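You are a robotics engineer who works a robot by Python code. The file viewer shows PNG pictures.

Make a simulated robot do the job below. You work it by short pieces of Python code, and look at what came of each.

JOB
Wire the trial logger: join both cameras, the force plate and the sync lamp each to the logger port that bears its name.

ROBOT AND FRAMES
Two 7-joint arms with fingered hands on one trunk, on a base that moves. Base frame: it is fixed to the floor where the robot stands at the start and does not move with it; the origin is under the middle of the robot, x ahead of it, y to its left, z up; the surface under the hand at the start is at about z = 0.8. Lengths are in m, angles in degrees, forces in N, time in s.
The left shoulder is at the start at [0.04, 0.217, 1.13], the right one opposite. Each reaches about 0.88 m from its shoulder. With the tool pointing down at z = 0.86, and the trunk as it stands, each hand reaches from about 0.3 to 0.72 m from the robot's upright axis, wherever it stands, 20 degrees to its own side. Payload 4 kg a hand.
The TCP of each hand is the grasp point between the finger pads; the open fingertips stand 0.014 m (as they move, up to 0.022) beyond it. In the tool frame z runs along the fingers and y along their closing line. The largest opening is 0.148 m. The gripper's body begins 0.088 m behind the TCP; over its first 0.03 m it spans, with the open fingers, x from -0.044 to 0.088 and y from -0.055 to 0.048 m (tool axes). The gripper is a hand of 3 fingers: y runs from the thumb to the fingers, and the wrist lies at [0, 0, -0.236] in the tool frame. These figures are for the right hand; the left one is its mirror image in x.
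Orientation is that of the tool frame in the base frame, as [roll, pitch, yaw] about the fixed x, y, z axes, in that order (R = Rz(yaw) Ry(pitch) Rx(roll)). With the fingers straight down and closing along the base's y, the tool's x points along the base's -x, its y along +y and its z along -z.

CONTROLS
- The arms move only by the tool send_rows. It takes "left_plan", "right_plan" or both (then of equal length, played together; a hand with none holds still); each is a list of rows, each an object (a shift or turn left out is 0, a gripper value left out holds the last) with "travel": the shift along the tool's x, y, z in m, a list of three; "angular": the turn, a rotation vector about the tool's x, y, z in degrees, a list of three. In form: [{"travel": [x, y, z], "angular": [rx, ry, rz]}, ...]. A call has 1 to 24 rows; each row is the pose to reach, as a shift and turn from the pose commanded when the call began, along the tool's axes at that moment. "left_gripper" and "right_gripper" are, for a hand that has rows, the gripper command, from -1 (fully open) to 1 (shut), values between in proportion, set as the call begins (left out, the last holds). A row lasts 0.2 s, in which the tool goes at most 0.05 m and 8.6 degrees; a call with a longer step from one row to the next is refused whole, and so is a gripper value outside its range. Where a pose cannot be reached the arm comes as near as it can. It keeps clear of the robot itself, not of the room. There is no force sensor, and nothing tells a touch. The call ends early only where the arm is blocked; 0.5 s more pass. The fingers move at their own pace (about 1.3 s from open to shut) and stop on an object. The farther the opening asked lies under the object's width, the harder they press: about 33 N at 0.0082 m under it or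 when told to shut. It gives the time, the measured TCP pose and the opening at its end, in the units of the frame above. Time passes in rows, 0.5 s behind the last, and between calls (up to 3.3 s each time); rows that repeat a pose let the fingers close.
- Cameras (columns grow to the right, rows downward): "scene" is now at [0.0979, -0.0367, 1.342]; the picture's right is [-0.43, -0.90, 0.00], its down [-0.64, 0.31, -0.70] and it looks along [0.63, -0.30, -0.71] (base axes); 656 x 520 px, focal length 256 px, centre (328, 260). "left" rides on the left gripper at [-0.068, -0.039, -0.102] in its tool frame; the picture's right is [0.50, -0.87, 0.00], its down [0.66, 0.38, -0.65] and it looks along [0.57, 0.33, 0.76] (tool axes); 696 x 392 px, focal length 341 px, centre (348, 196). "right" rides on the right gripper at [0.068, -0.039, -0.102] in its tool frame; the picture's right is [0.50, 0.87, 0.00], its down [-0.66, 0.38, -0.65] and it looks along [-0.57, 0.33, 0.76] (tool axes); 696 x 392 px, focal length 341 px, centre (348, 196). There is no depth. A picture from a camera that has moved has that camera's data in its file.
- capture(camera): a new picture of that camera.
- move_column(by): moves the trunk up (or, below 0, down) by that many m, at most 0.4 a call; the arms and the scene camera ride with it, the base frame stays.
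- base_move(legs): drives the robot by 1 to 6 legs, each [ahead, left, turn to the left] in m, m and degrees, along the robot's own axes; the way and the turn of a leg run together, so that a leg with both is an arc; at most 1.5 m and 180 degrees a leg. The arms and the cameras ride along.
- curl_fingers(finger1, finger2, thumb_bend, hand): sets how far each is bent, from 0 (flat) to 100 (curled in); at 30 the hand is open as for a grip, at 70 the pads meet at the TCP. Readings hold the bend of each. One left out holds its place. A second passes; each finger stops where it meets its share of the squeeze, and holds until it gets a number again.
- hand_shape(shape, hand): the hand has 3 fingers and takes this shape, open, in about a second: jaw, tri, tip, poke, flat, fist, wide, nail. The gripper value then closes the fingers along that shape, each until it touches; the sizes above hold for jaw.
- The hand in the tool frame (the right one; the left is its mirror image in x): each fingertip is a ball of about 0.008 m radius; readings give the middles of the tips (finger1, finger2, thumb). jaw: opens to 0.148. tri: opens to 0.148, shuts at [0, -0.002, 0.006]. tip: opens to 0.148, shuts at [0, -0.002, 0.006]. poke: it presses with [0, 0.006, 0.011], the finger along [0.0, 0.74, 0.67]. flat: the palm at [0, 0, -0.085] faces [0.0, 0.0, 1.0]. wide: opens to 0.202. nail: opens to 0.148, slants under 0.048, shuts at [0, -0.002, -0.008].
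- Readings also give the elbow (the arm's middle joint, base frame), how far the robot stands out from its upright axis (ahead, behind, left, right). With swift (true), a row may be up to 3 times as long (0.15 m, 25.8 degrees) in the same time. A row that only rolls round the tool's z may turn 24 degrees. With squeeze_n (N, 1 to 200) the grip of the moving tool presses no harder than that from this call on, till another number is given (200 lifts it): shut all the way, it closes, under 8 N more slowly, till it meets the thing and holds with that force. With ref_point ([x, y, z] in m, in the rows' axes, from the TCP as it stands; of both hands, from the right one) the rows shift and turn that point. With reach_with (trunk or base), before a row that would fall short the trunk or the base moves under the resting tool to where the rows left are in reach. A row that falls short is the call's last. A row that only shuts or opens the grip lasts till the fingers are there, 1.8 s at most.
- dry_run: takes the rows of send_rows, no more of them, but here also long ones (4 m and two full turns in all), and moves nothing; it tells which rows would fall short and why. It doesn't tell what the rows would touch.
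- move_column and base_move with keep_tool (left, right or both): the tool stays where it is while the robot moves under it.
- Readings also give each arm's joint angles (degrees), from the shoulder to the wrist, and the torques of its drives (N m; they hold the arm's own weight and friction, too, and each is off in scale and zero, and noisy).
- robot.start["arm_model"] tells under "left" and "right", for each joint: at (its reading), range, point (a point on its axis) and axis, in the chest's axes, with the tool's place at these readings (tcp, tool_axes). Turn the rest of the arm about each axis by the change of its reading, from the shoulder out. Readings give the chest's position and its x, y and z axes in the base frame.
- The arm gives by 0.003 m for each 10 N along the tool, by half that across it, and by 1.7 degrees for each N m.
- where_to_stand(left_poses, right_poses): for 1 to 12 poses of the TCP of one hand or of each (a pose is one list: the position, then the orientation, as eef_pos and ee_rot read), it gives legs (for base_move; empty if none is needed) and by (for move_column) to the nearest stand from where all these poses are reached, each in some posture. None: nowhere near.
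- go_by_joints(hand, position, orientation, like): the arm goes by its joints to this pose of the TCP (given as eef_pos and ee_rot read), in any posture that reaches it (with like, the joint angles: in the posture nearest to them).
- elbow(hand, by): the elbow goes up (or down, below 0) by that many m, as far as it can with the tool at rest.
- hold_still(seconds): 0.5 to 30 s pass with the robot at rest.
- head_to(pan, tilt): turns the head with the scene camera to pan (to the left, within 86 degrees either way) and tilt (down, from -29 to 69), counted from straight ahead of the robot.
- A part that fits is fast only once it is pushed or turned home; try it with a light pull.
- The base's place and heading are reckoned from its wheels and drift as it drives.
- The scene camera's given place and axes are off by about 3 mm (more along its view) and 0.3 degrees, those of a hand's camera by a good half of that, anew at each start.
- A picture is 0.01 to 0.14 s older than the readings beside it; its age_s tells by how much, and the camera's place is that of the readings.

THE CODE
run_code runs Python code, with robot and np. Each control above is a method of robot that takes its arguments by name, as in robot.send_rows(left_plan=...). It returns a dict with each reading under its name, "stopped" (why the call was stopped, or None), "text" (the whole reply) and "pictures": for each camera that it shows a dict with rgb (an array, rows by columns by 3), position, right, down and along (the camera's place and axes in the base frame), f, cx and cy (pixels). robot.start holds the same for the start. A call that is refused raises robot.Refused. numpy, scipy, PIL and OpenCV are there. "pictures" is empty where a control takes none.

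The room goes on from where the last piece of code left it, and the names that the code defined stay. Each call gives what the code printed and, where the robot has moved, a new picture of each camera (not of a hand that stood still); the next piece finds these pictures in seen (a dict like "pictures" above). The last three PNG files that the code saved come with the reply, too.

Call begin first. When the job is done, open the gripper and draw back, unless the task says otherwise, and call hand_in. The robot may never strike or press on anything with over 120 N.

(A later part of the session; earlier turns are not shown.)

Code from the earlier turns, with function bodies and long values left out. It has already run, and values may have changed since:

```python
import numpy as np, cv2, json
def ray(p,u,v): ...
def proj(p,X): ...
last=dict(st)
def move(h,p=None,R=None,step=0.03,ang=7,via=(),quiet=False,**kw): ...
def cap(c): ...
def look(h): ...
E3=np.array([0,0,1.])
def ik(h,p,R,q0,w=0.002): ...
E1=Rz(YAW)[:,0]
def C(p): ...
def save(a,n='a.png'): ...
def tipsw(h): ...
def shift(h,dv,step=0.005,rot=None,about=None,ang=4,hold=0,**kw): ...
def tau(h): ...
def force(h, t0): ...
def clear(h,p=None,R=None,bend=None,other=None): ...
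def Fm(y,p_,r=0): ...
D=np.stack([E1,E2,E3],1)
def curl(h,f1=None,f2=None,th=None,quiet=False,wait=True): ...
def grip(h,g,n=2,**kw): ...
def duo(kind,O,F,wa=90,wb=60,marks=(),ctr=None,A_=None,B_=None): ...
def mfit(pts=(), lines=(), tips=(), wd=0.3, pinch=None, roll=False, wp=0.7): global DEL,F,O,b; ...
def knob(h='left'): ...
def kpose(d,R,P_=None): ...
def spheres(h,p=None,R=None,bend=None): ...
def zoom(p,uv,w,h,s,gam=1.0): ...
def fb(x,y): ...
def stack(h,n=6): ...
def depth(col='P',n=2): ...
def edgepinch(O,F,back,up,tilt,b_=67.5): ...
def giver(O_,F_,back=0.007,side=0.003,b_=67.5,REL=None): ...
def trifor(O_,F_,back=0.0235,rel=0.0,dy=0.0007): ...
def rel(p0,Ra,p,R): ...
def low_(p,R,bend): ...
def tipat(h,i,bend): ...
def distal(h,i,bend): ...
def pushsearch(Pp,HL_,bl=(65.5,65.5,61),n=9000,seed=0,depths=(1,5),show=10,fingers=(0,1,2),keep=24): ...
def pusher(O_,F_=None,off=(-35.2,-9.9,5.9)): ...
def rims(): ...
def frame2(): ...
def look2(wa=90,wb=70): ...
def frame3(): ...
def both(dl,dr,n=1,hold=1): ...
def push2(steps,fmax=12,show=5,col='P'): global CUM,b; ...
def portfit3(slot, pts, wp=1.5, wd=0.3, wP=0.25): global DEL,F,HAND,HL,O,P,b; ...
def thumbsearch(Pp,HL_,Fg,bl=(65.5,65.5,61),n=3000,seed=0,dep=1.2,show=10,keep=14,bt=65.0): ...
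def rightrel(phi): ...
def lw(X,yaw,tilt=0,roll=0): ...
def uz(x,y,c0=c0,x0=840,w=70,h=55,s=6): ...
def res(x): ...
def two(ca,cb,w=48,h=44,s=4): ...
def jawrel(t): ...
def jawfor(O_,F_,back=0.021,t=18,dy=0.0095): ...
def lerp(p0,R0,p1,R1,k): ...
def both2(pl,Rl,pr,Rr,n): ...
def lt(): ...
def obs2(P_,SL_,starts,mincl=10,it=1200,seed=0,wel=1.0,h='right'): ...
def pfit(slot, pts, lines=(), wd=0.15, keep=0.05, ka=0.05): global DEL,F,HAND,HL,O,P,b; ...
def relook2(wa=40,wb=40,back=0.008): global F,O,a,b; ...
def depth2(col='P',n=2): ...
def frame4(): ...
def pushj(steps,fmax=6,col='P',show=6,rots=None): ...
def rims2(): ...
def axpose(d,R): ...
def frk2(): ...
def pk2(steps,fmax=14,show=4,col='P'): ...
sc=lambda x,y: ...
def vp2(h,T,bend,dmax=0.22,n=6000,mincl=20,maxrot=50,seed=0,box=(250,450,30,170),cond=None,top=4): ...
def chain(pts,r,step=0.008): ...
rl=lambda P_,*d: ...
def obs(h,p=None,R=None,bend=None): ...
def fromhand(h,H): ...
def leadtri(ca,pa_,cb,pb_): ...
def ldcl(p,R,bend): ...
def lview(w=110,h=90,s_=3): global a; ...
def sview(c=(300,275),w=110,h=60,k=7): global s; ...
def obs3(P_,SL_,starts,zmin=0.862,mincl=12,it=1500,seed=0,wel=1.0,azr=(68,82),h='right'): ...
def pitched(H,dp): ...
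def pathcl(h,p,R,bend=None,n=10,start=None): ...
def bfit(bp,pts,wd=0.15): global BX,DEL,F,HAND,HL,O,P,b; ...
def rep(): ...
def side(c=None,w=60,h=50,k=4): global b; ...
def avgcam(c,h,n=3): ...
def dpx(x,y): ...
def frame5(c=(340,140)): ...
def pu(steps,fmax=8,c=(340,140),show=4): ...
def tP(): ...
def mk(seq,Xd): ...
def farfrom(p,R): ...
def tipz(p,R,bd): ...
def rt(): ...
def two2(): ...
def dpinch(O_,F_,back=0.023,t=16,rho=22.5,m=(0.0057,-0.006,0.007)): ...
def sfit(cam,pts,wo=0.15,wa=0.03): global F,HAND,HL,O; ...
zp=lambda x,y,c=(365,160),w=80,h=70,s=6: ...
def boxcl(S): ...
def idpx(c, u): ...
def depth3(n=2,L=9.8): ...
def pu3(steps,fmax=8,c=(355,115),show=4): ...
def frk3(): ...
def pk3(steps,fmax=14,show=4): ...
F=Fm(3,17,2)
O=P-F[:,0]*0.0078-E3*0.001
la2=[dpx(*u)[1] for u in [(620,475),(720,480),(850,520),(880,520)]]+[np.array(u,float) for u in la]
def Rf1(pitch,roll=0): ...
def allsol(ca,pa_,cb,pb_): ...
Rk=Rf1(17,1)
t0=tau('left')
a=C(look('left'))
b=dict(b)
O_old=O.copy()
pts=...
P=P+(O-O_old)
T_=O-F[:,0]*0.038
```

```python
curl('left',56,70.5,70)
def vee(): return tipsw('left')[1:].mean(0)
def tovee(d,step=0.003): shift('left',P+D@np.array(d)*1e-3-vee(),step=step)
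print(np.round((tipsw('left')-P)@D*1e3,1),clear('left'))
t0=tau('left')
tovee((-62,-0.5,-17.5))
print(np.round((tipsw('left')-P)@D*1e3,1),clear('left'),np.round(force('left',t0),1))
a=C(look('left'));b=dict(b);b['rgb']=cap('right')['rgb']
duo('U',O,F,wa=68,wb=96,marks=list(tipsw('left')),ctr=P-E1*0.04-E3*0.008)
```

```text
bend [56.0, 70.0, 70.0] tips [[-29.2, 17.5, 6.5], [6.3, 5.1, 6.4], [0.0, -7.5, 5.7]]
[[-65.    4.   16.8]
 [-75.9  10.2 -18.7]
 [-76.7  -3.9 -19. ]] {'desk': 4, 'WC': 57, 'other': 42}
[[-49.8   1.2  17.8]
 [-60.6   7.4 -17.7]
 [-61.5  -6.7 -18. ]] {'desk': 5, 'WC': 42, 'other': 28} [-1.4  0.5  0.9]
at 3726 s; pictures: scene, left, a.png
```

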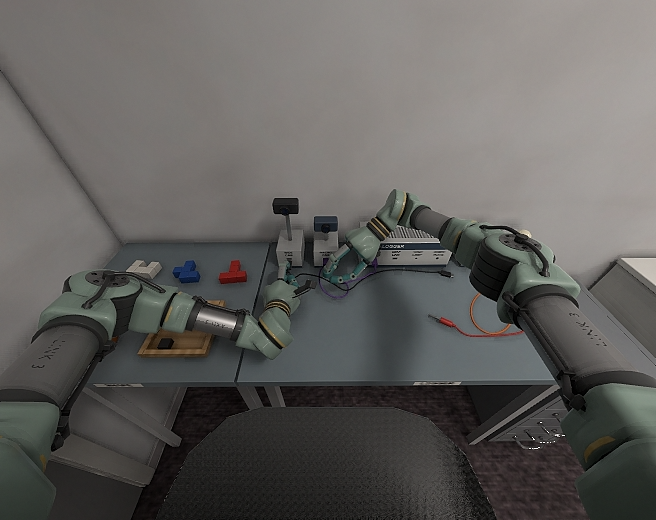

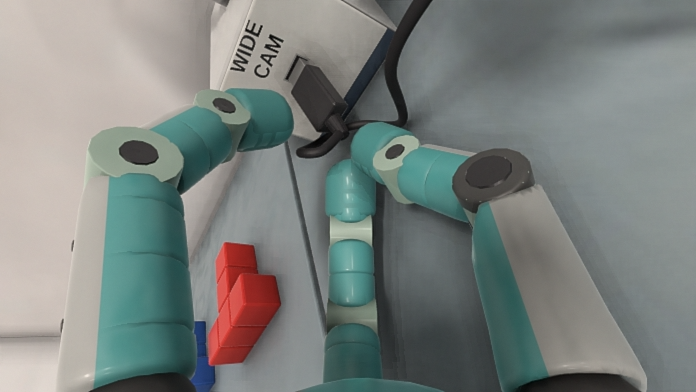

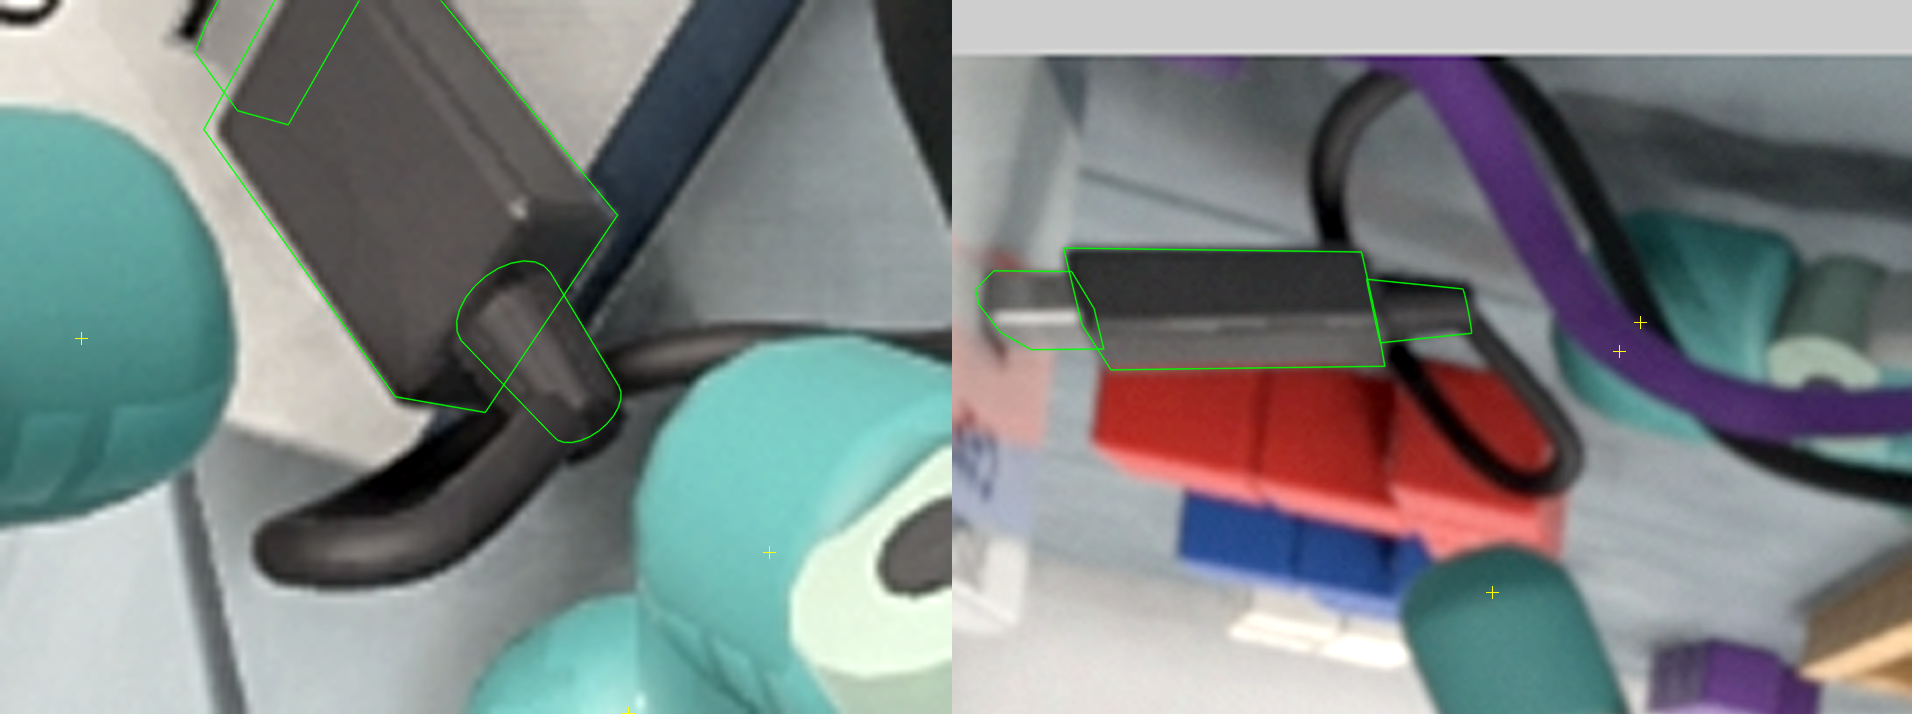

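```python
def frv():
    l=C(look('left'));r=dict(b);r['rgb']=cap('right')['rgb']
    A=zoom(l,(340,125),56,62,4,gam=0.7);B=zoom(r,proj(r,P-E1*0.028-E3*0.004),75,45,3,gam=0.7)[::-1,::-1][:,:448]
    return np.vstack([A,B])
def pv(steps,fmax=14,show=4):
    ims=[]
    for d in steps:
        shift('left',D@np.array(d)*1e-3,step=0.0015,hold=1);F_=force('left',t0)
        print('vee',np.round((vee()-P)@D*1e3,1),'F',np.round(F_,1),np.round(np.array(last['left_fingertips'])[1:]*1e3,1).tolist());ims.append(frv())
        if np.linalg.norm(F_)>fmax or last.get('stopped'): break
    save(np.hstack(ims[-show:]),'a.png')
pv([(3,-0.5,0.3),(2.5,-0.3,0.3),(2,0,0.3),(1.5,0,0.3)],fmax=4)
```

```text
vee [-58.9  -2.1 -16.4] F [-0.9  1.2  0.5] [[6.3, 5.1, 6.4], [0.0, -7.5, 5.7]]
vee [-56.   -0.5 -16.7] F [-1.   0.8  0.2] [[6.3, 5.1, 6.4], [0.0, -7.5, 5.7]]
vee [-54.9  -2.6 -17. ] F [-2.   0.9  1. ] [[6.3, 5.1, 6.4], [0.0, -7.5, 5.7]]
vee [-52.1  -1.2 -17.6] F [-2.8  1.   0.8] [[6.3, 5.1, 6.4], [0.0, -7.5, 5.7]]
at 3731 s; pictures: scene, left, a.png
```

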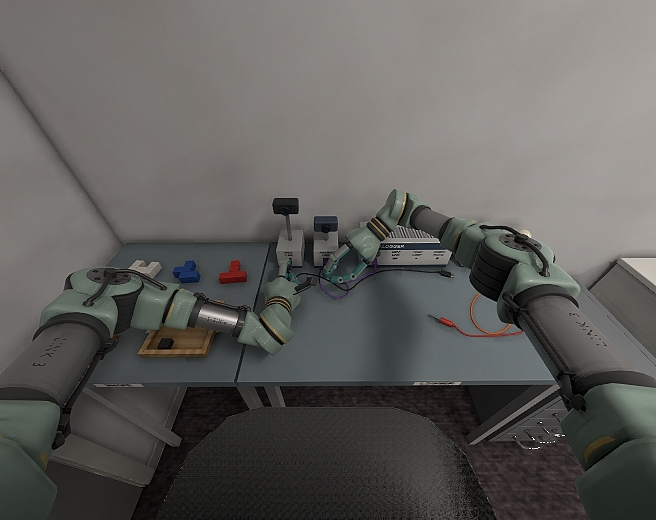

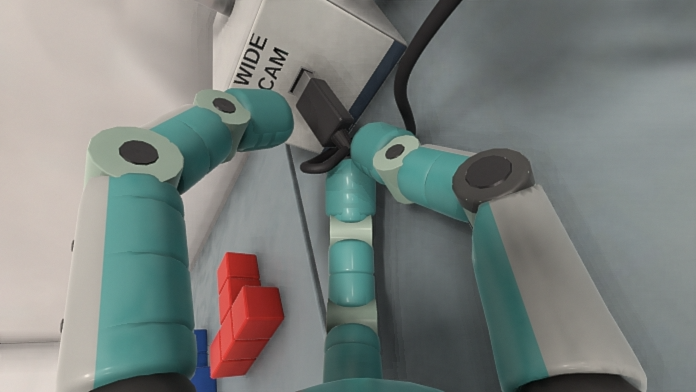

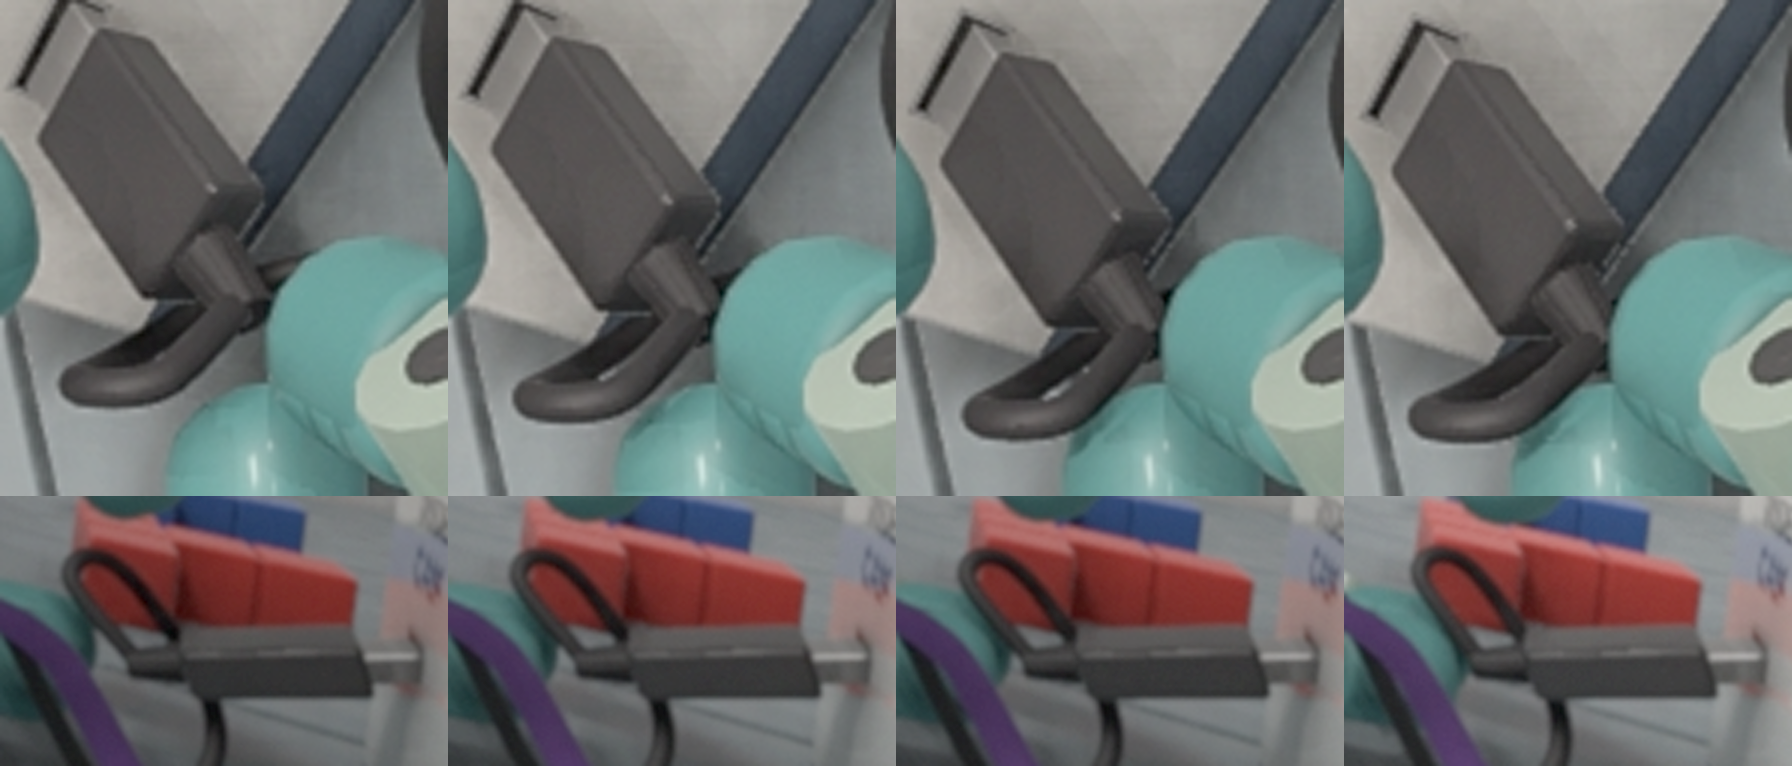

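```python
t0b=tau('left')
pv([(1.3,0,0.3),(1.2,0,0.4),(1.0,0,0.4)],fmax=5.5)
```

```text
vee [-52.3  -1.3 -15.7] F [-2.1  1.   0.7] [[6.3, 5.1, 6.4], [0.0, -7.5, 5.7]]
vee [-51.5  -1.1 -14.6] F [-3.8  1.   1.4] [[6.3, 5.1, 6.4], [0.0, -7.5, 5.7]]
vee [-50.1  -0.1 -15. ] F [-2.   0.6  0.4] [[6.3, 5.1, 6.4], [0.0, -7.5, 5.7]]
at 3734 s; pictures: scene, left, a.png
```

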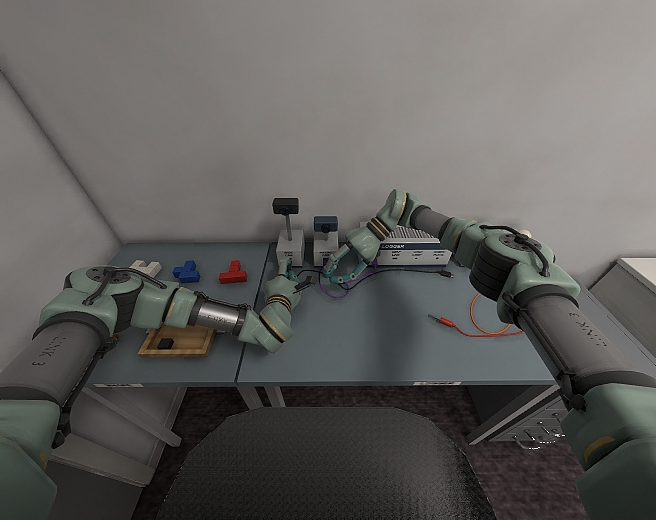

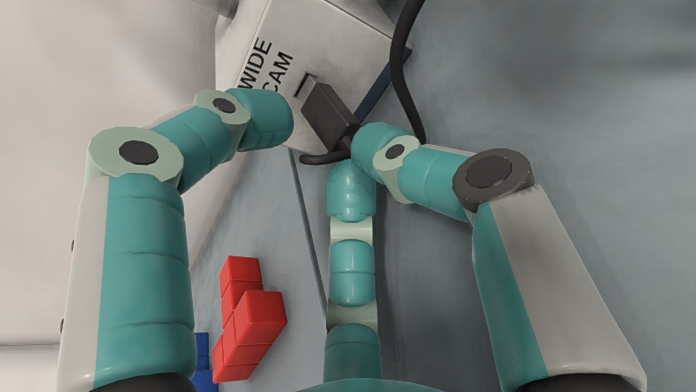

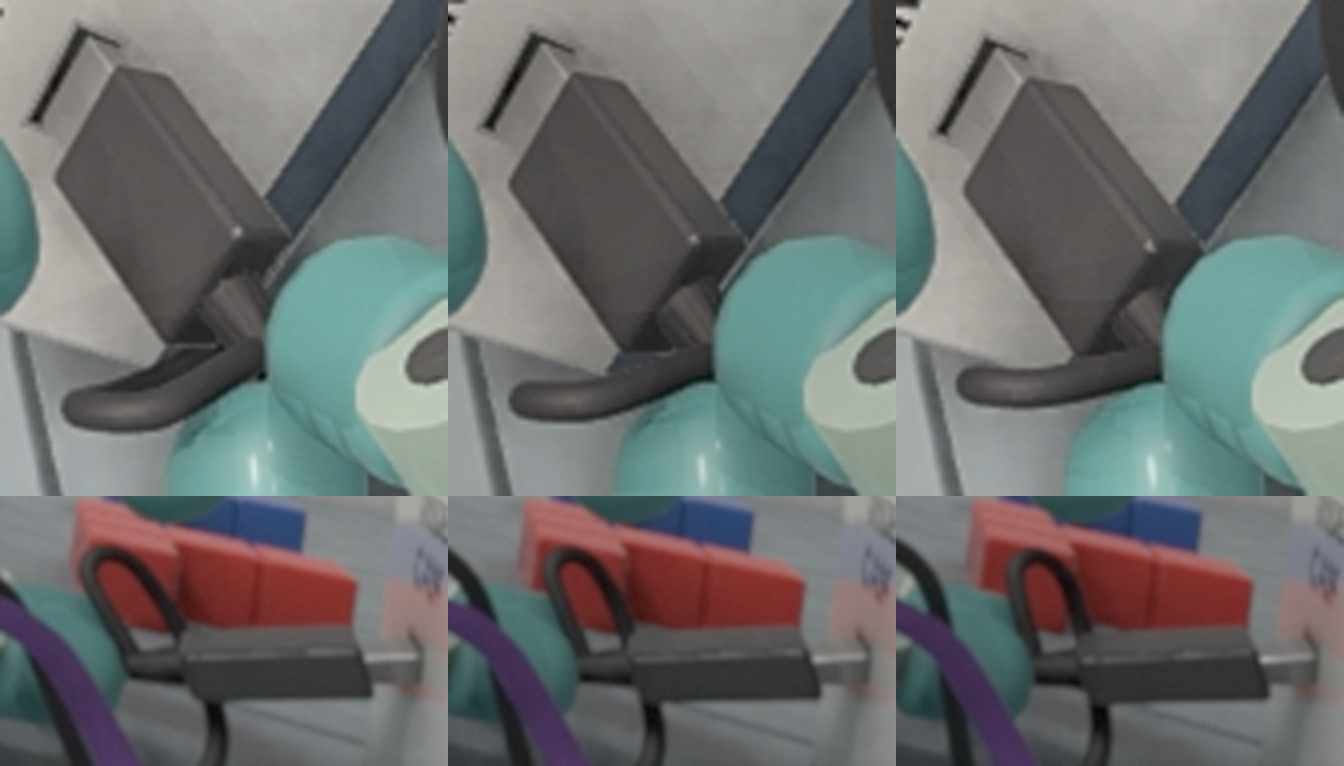

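```python
pv([(1.0,-0.3,-0.8),(1.0,0,0),(1.0,0,0.3)],fmax=5.5)
```

```text
vee [-49.1  -1.2 -16.1] F [-1.   0.8 -0. ] [[6.8, 4.0, 6.0], [0.0, -7.5, 5.7]]
vee [-48.   -2.  -17.6] F [-1.9  1.   0.2] [[6.8, 4.0, 6.0], [0.0, -7.5, 5.7]]
vee [-47.1  -1.6 -15.7] F [-3.   0.5  0.8] [[6.8, 4.0, 6.0], [0.0, -7.5, 5.7]]
at 3738 s; pictures: scene, left, a.png
```

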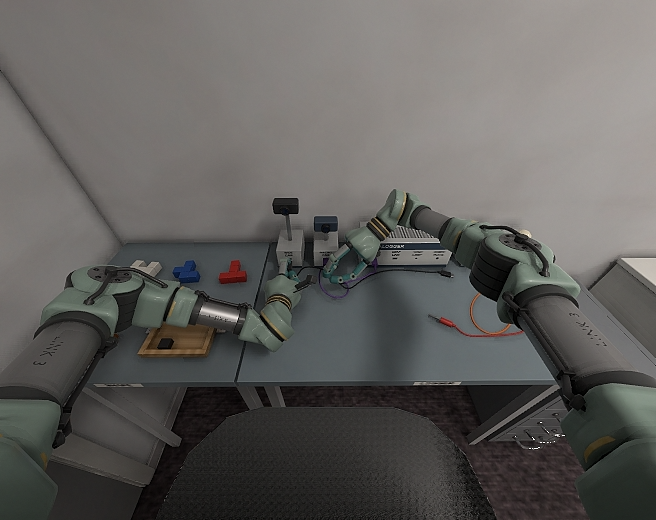

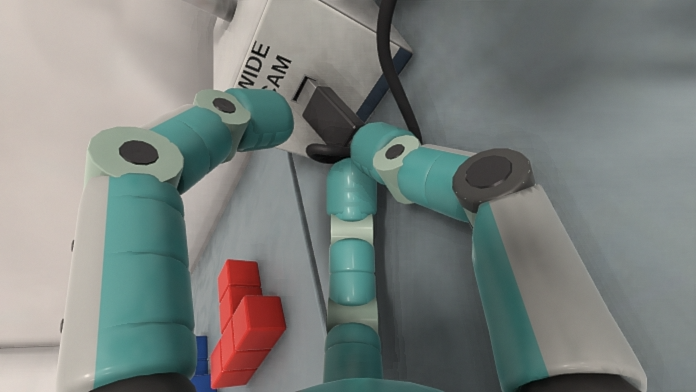

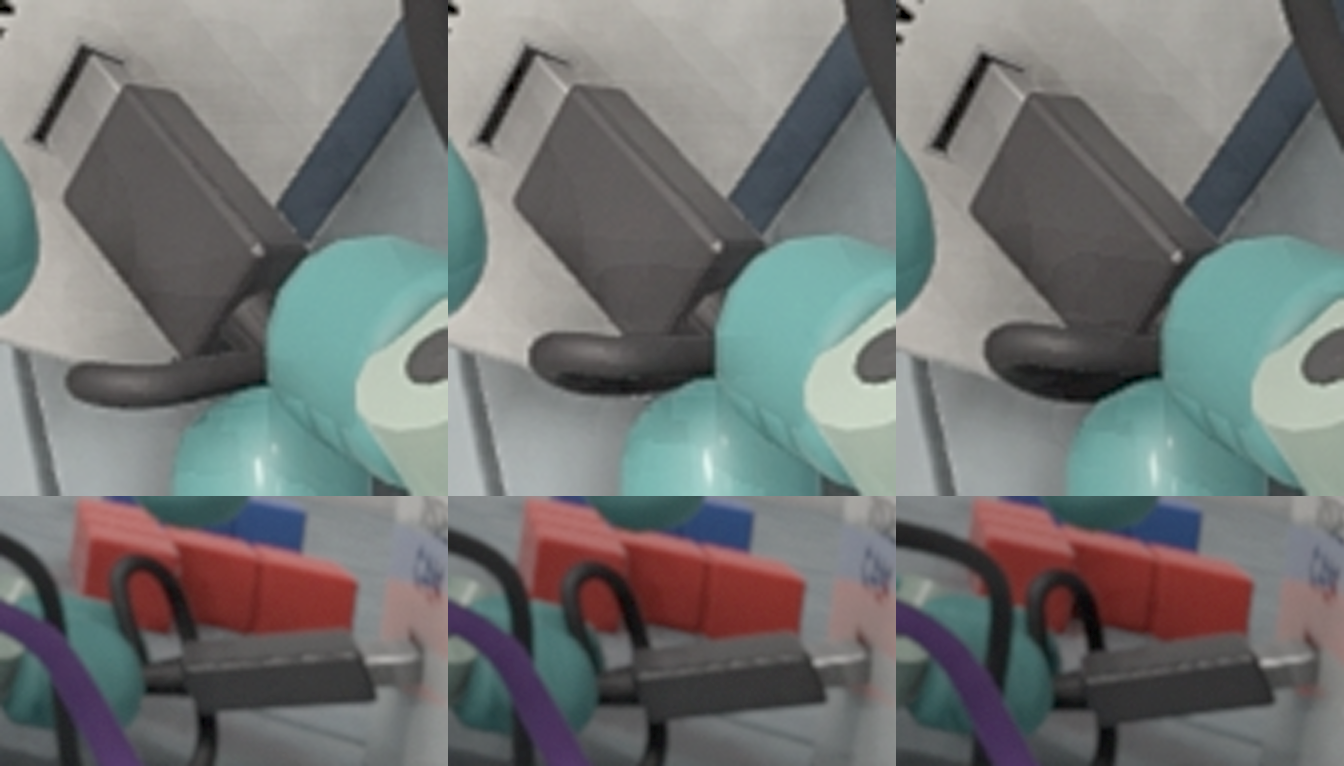

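```python
pv([(-2.5,0,0),(-3,0,0)],fmax=6)
vt=np.array(last['left_fingertips'])[1:].mean(0)
for pt in (17,24,30,36,42):
    R_=Rf1(pt,1);p_=P+D@np.array([-47,-1,-26])*1e-3-R_@vt;p2=P+D@np.array([-45,0,0])*1e-3-R_@vt
    S=spheres('left',p_,R_);k=int(np.argmin(S[:,2]-S[:,3]))
    print(pt,clear('left',p_,R_),k,clear('left',p2,R_),np.round(ik('left',p_,R_,np.array(last['left_joint angles']))[0]))
a=C(look('left'));b=dict(b);b['rgb']=cap('right')['rgb']
F=Fm(2,26,0);O=P-F[:,0]*0.0078-E3*0.001
duo('U',O,F,wa=68,wb=96,marks=list(tipsw('left')),ctr=P-E1*0.03-E3*0.012)
```

```text
vee [-49.5  -1.8 -17.3] F [-1.3  0.2  0.3] [[7.3, 4.0, 6.7], [0.0, -7.5, 5.7]]
vee [-50.9   0.4 -15.4] F [-0.7  0.3 -0.1] [[7.3, 4.0, 6.7], [0.0, -7.5, 5.7]]
17 {'desk': -2, 'WC': 28, 'other': 17} 19 {'desk': 24, 'WC': 27, 'other': 18} [  77.   24. -121.  102.   20.  -96. -150.]
24 {'desk': 0, 'WC': 24, 'other': 11} 19 {'desk': 26, 'WC': 22, 'other': 17} [  82.   24. -123.  104.   28.  -90. -153.]
30 {'desk': 2, 'WC': 20, 'other': 8} 19 {'desk': 28, 'WC': 18, 'other': 18} [  86.   23. -125.  104.   34.  -84. -156.]
36 {'desk': 4, 'WC': 17, 'other': 9} 19 {'desk': 30, 'WC': 15, 'other': 20} [  90.   22. -126.  103.   41.  -78. -160.]
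42 {'desk': 4, 'WC': 14, 'other': 13} 23 {'desk': 30, 'WC': 12, 'other': 24} [  94.   21. -128.  101.   48.  -70. -166.]
at 3741 s; pictures: scene, left, a.png
```

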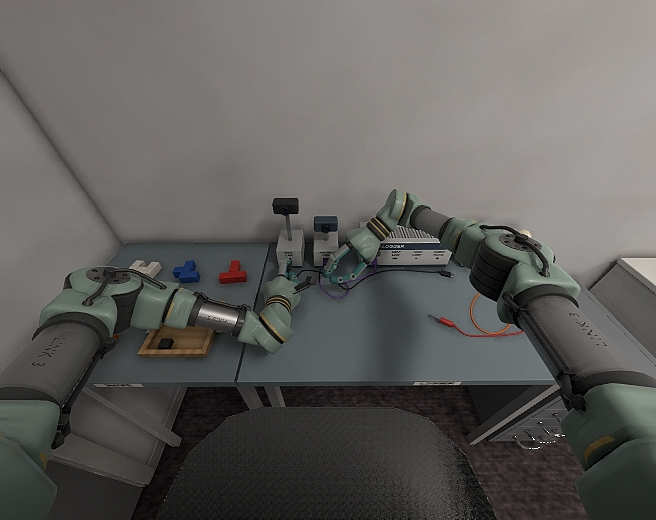

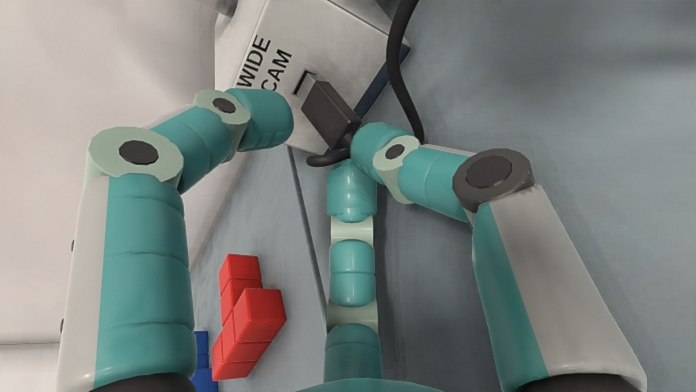

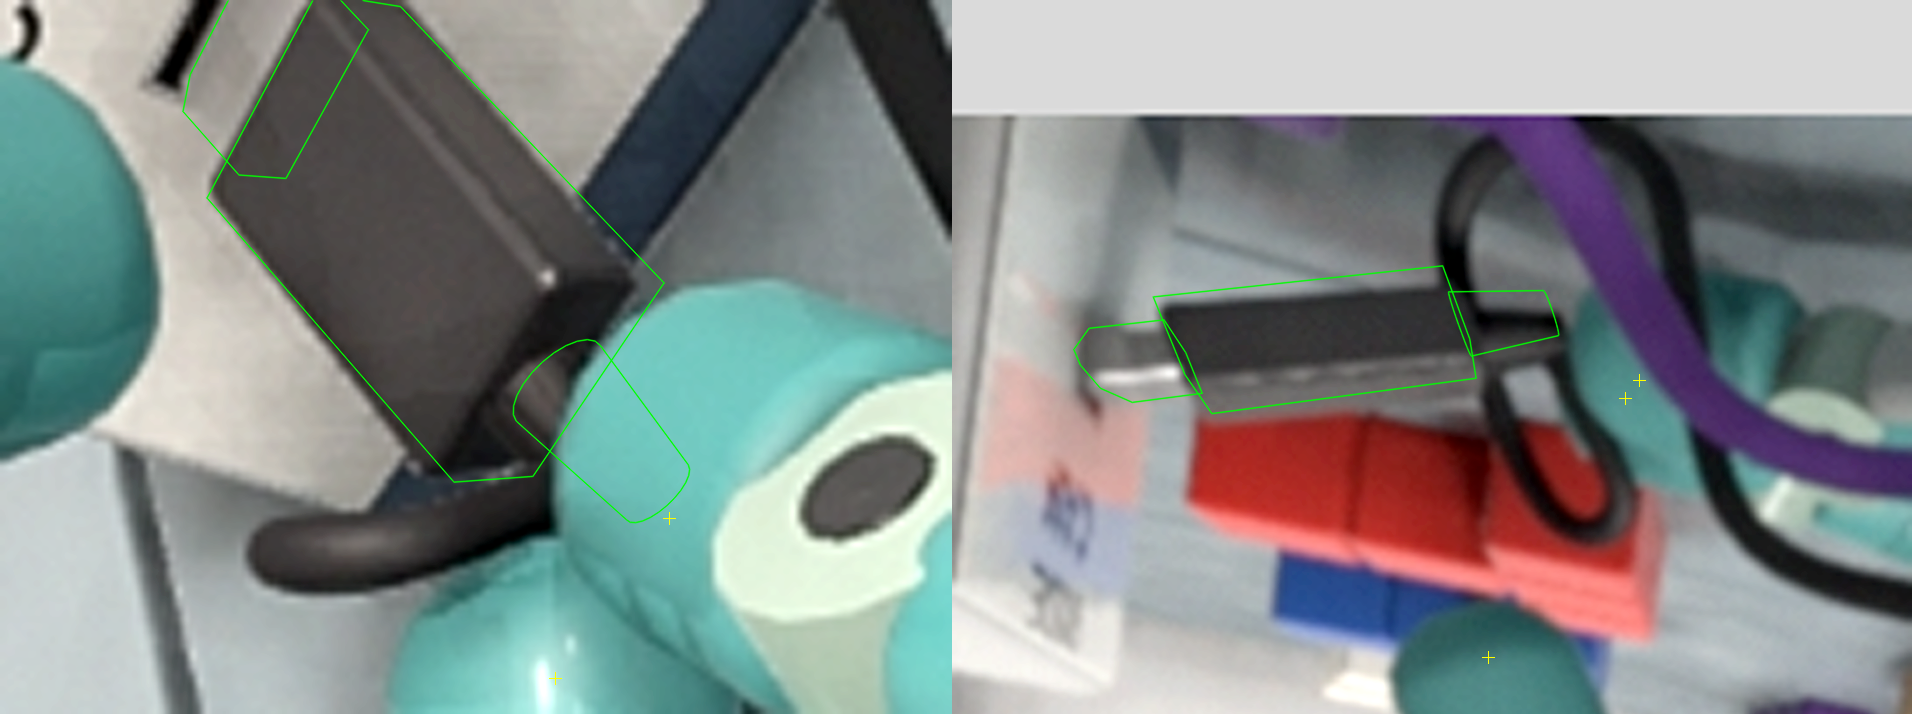

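```python
shift('left',-E1*0.003,step=0.0015)
R_=Rf1(25,1);t0=tau('left')
move('left',P+D@np.array([-54,-1,-20])*1e-3-R_@vt,R_,step=0.002,ang=2)
print(np.round(force('left',t0),1));t0=tau('left')
pv([(1.0,0,-2.0),(1.5,0,-1.5),(2,0,0),(1.5,0,0)],fmax=5)
```

```text
left at [0.6639 0.1381 0.8263] err mm [ 0.4 -2.2 -0.6] deg [ 0.1 -0.  -0.1] q [78.4, 26.7, -115.9, 106.8, 28.4, -92.6, -158.5]
[-3.4  1.   1.6]
vee [-52.1  -1.8 -22.8] F [-0.8  0.4  0.3] [[7.3, 4.0, 6.7], [0.0, -7.5, 5.7]]
vee [-53.1  -2.  -23.4] F [ 0.   0.4 -0.1] [[7.3, 4.0, 6.7], [0.0, -7.5, 5.7]]
vee [-48.7  -1.6 -23.4] F [-1.1  0.2  0.4] [[7.3, 4.0, 6.7], [0.0, -7.5, 5.7]]
vee [-48.5  -3.3 -23.3] F [ 0.1  0.1 -0. ] [[7.3, 4.0, 6.7], [0.0, -7.5, 5.7]]
at 3748 s; pictures: scene, left, a.png
```

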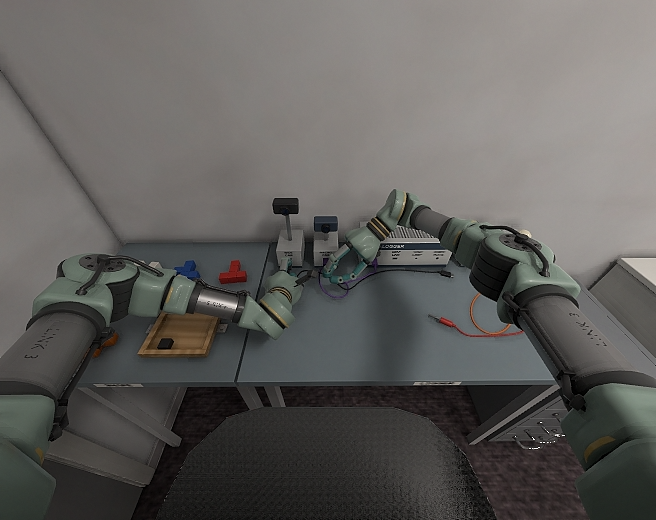

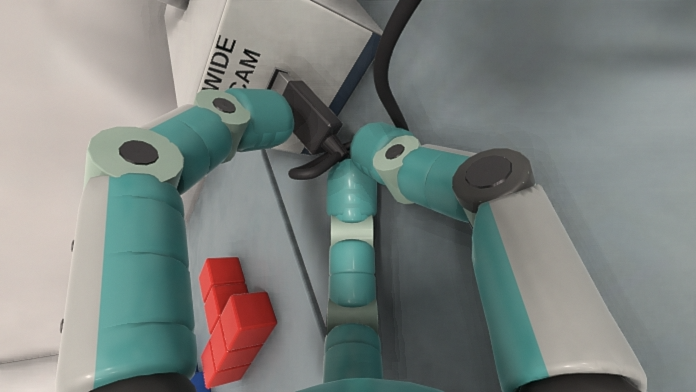

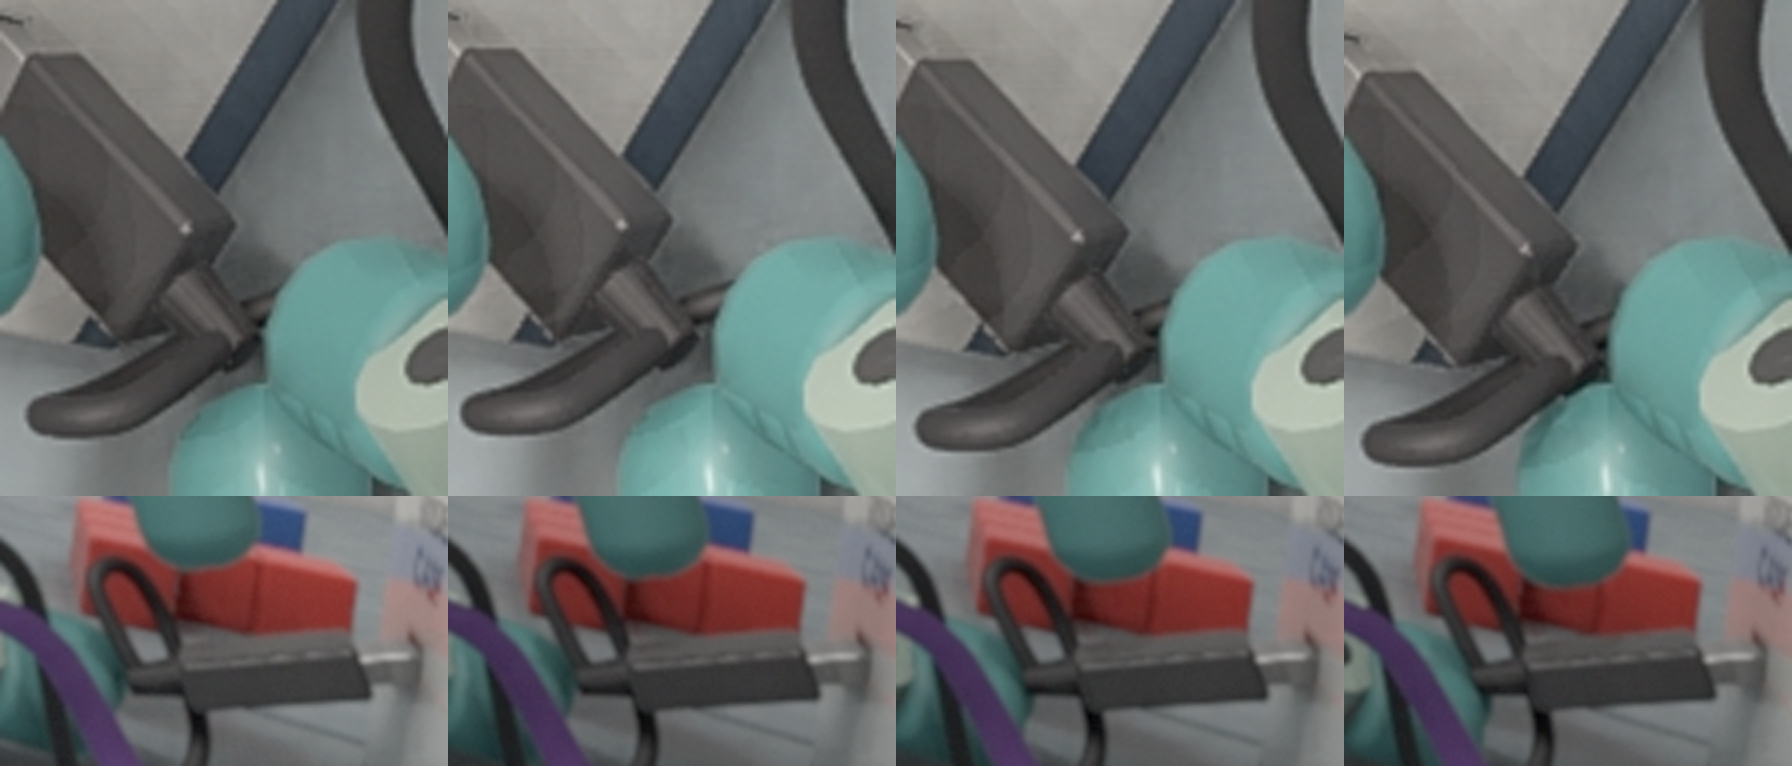

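```python
pv([(1.5,1.2,0),(1.0,0.3,0.8),(0.5,0,1.5),(0.3,0,2)],fmax=5)
```

```text
vee [-46.5  -1.6 -24.1] F [-0.2  0.1  0.2] [[7.3, 4.0, 6.7], [0.0, -7.5, 5.7]]
vee [-45.   -1.  -23.4] F [-1.5 -0.   0.1] [[6.8, 3.5, 7.0], [0.0, -7.5, 5.7]]
vee [-44.7  -1.5 -21.4] F [ 1.6 -0.4 -1.1] [[7.3, 5.1, 6.0], [0.8, -8.0, 6.8]]
vee [-43.6  -0.9 -20.3] F [-0.  -0.5 -0.4] [[7.3, 5.1, 6.0], [0.8, -8.0, 6.8]]
at 3754 s; pictures: scene, left, a.png
```

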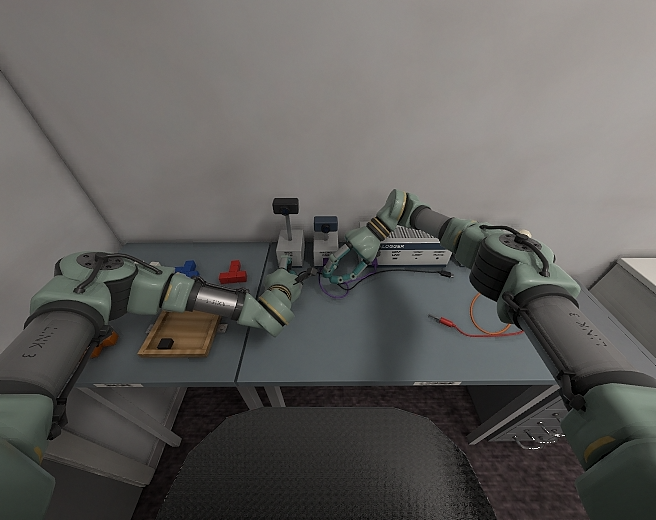

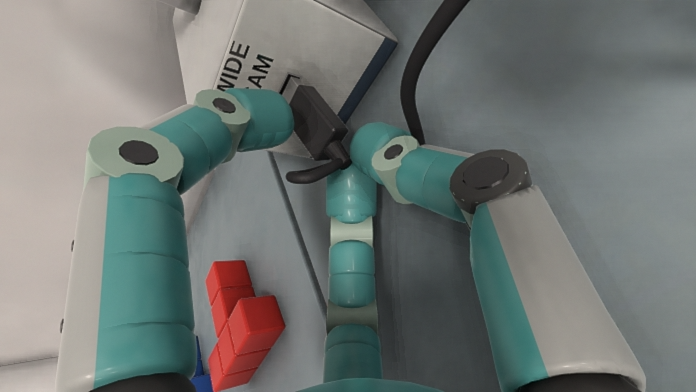

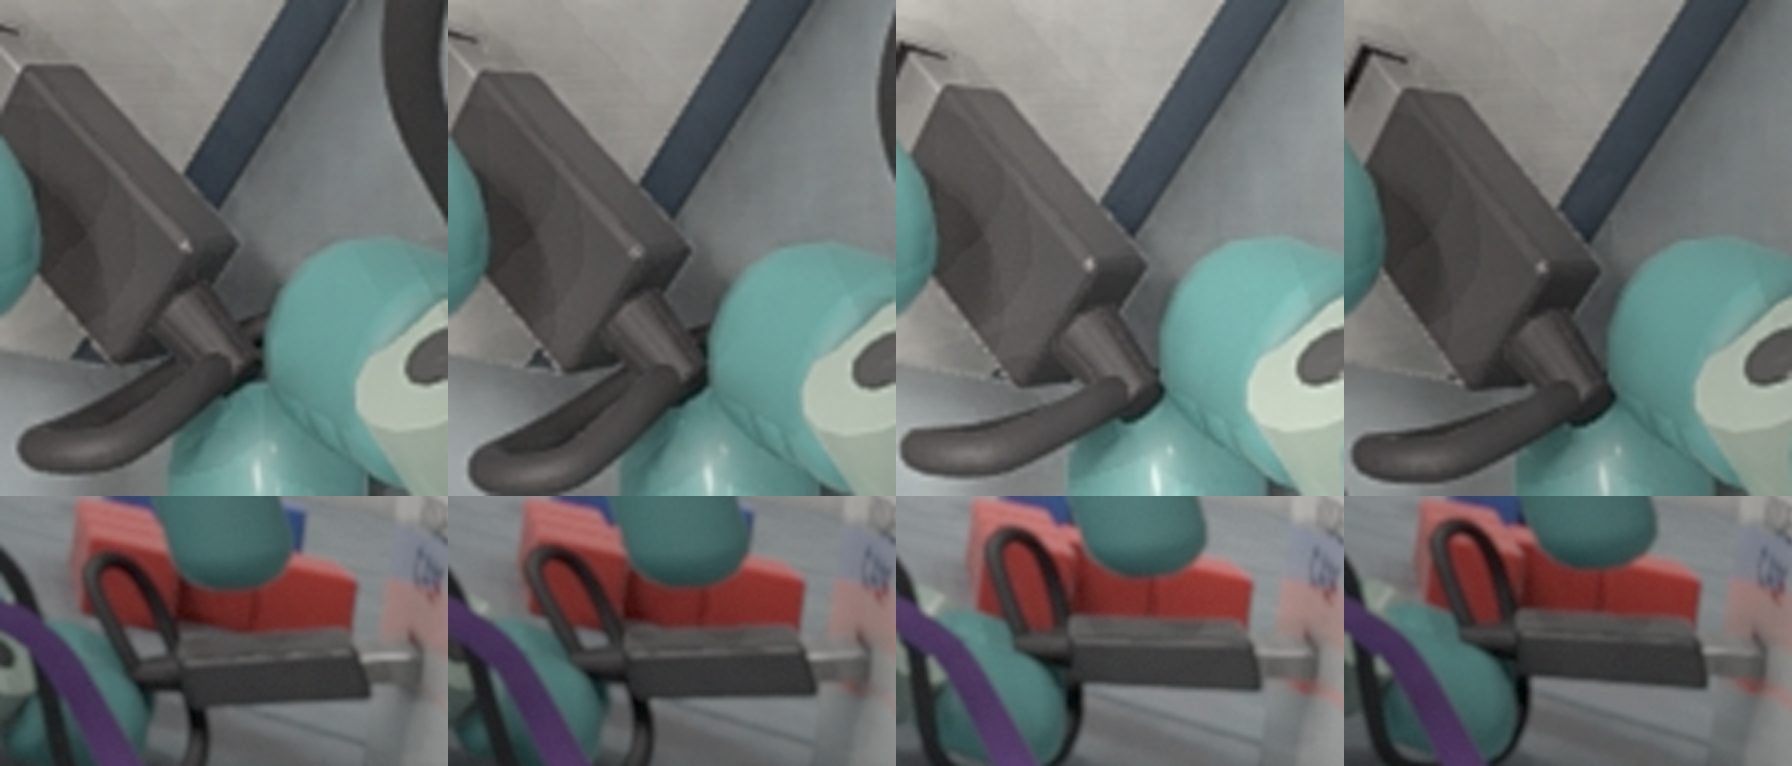

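```python
pv([(-0.3,0,2.5),(-0.3,0,2.5),(0,0,2.0)],fmax=5)
```

```text
vee [-45.5  -0.8 -16.5] F [ 1.1 -0.8 -0.5] [[7.3, 5.1, 6.0], [0.8, -8.0, 6.8]]
vee [-44.7  -1.1 -15.3] F [-0.5 -0.5  0. ] [[7.3, 5.1, 6.0], [0.8, -8.0, 6.8]]
vee [-44.7  -1.  -13.6] F [-1.9  0.   0.6] [[7.3, 5.1, 6.0], [0.8, -8.0, 6.8]]
at 3757 s; pictures: scene, left, a.png
```

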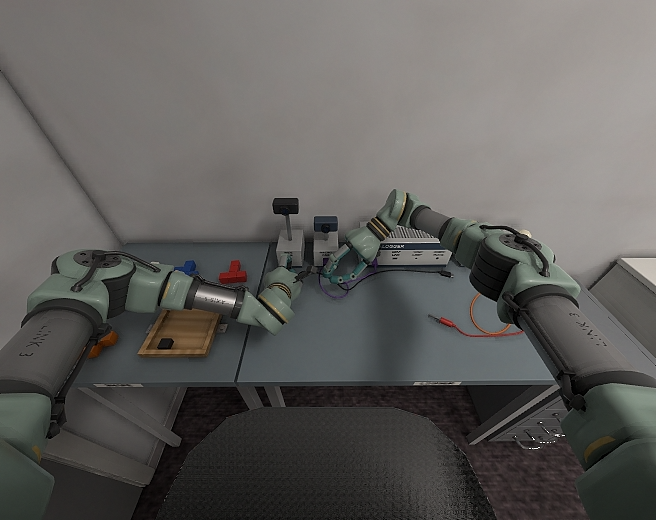

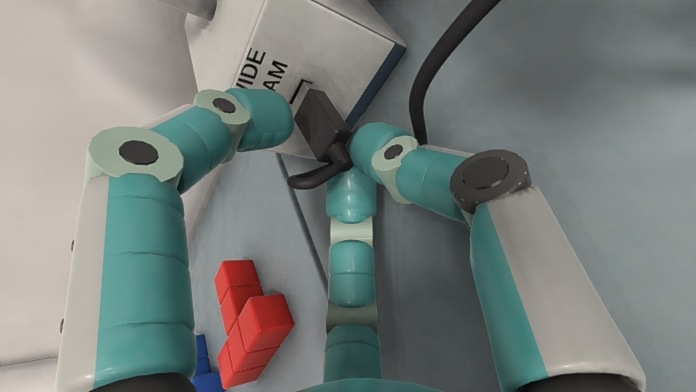

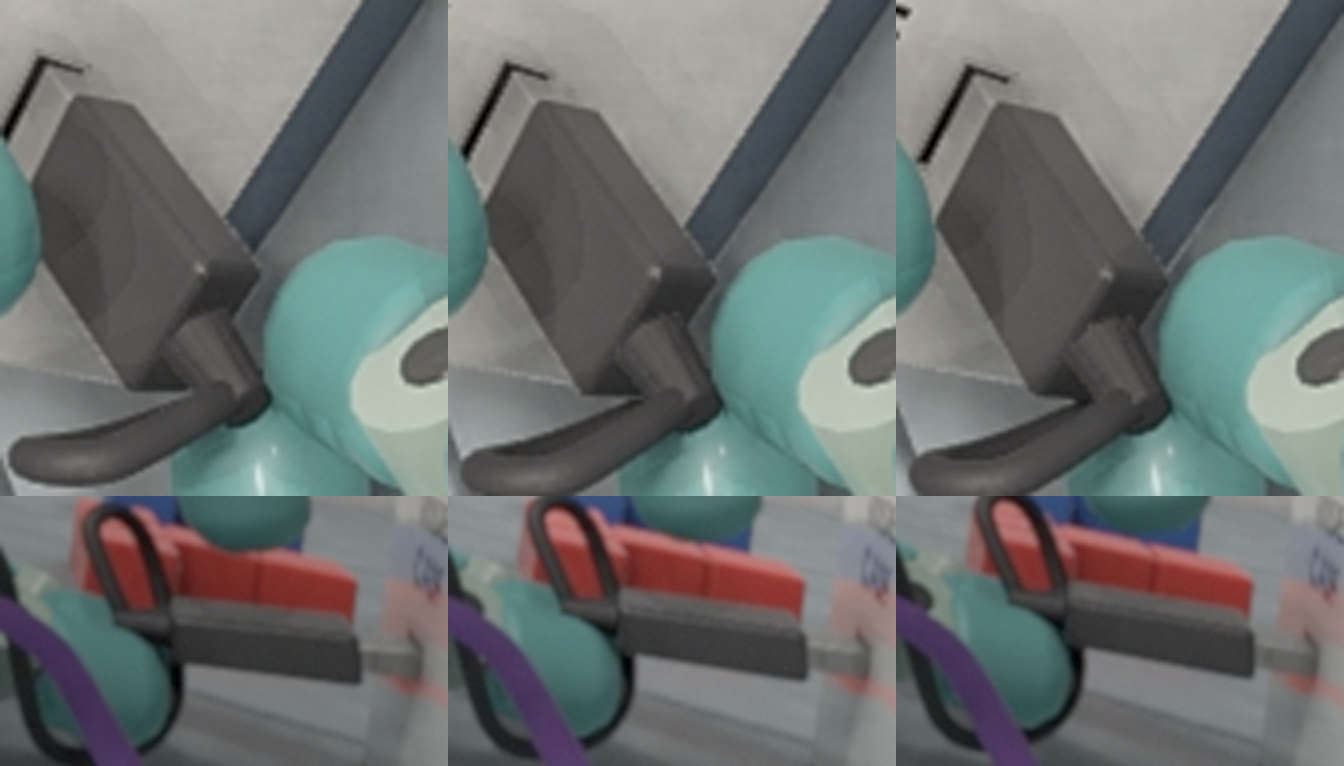

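```python
ims=[]
curl('left',None,68.6,68.3);ims.append(frv())
shift('left',D@np.array((0,0,2.5))*1e-3,step=0.0015,hold=1);ims.append(frv())
curl('left',63,None,None);ims.append(frv())
print(np.round((tipsw('left')-P)@D*1e3,1))
save(np.hstack(ims),'a.png')
```

```text
bend [56.0, 68.0, 68.0] tips [[-29.2, 17.5, 6.5], [9.8, 6.1, 5.9], [-0.1, -12.9, 5.5]]
bend [63.0, 68.0, 68.0] tips [[-18.2, 11.3, 6.1], [9.8, 6.1, 5.9], [-0.1, -12.9, 5.5]]
[[-34.8  -0.2  12.9]
 [-46.4   8.8 -11.5]
 [-46.9 -12.6 -11.9]]
at 3763 s; pictures: scene, left, a.png
```

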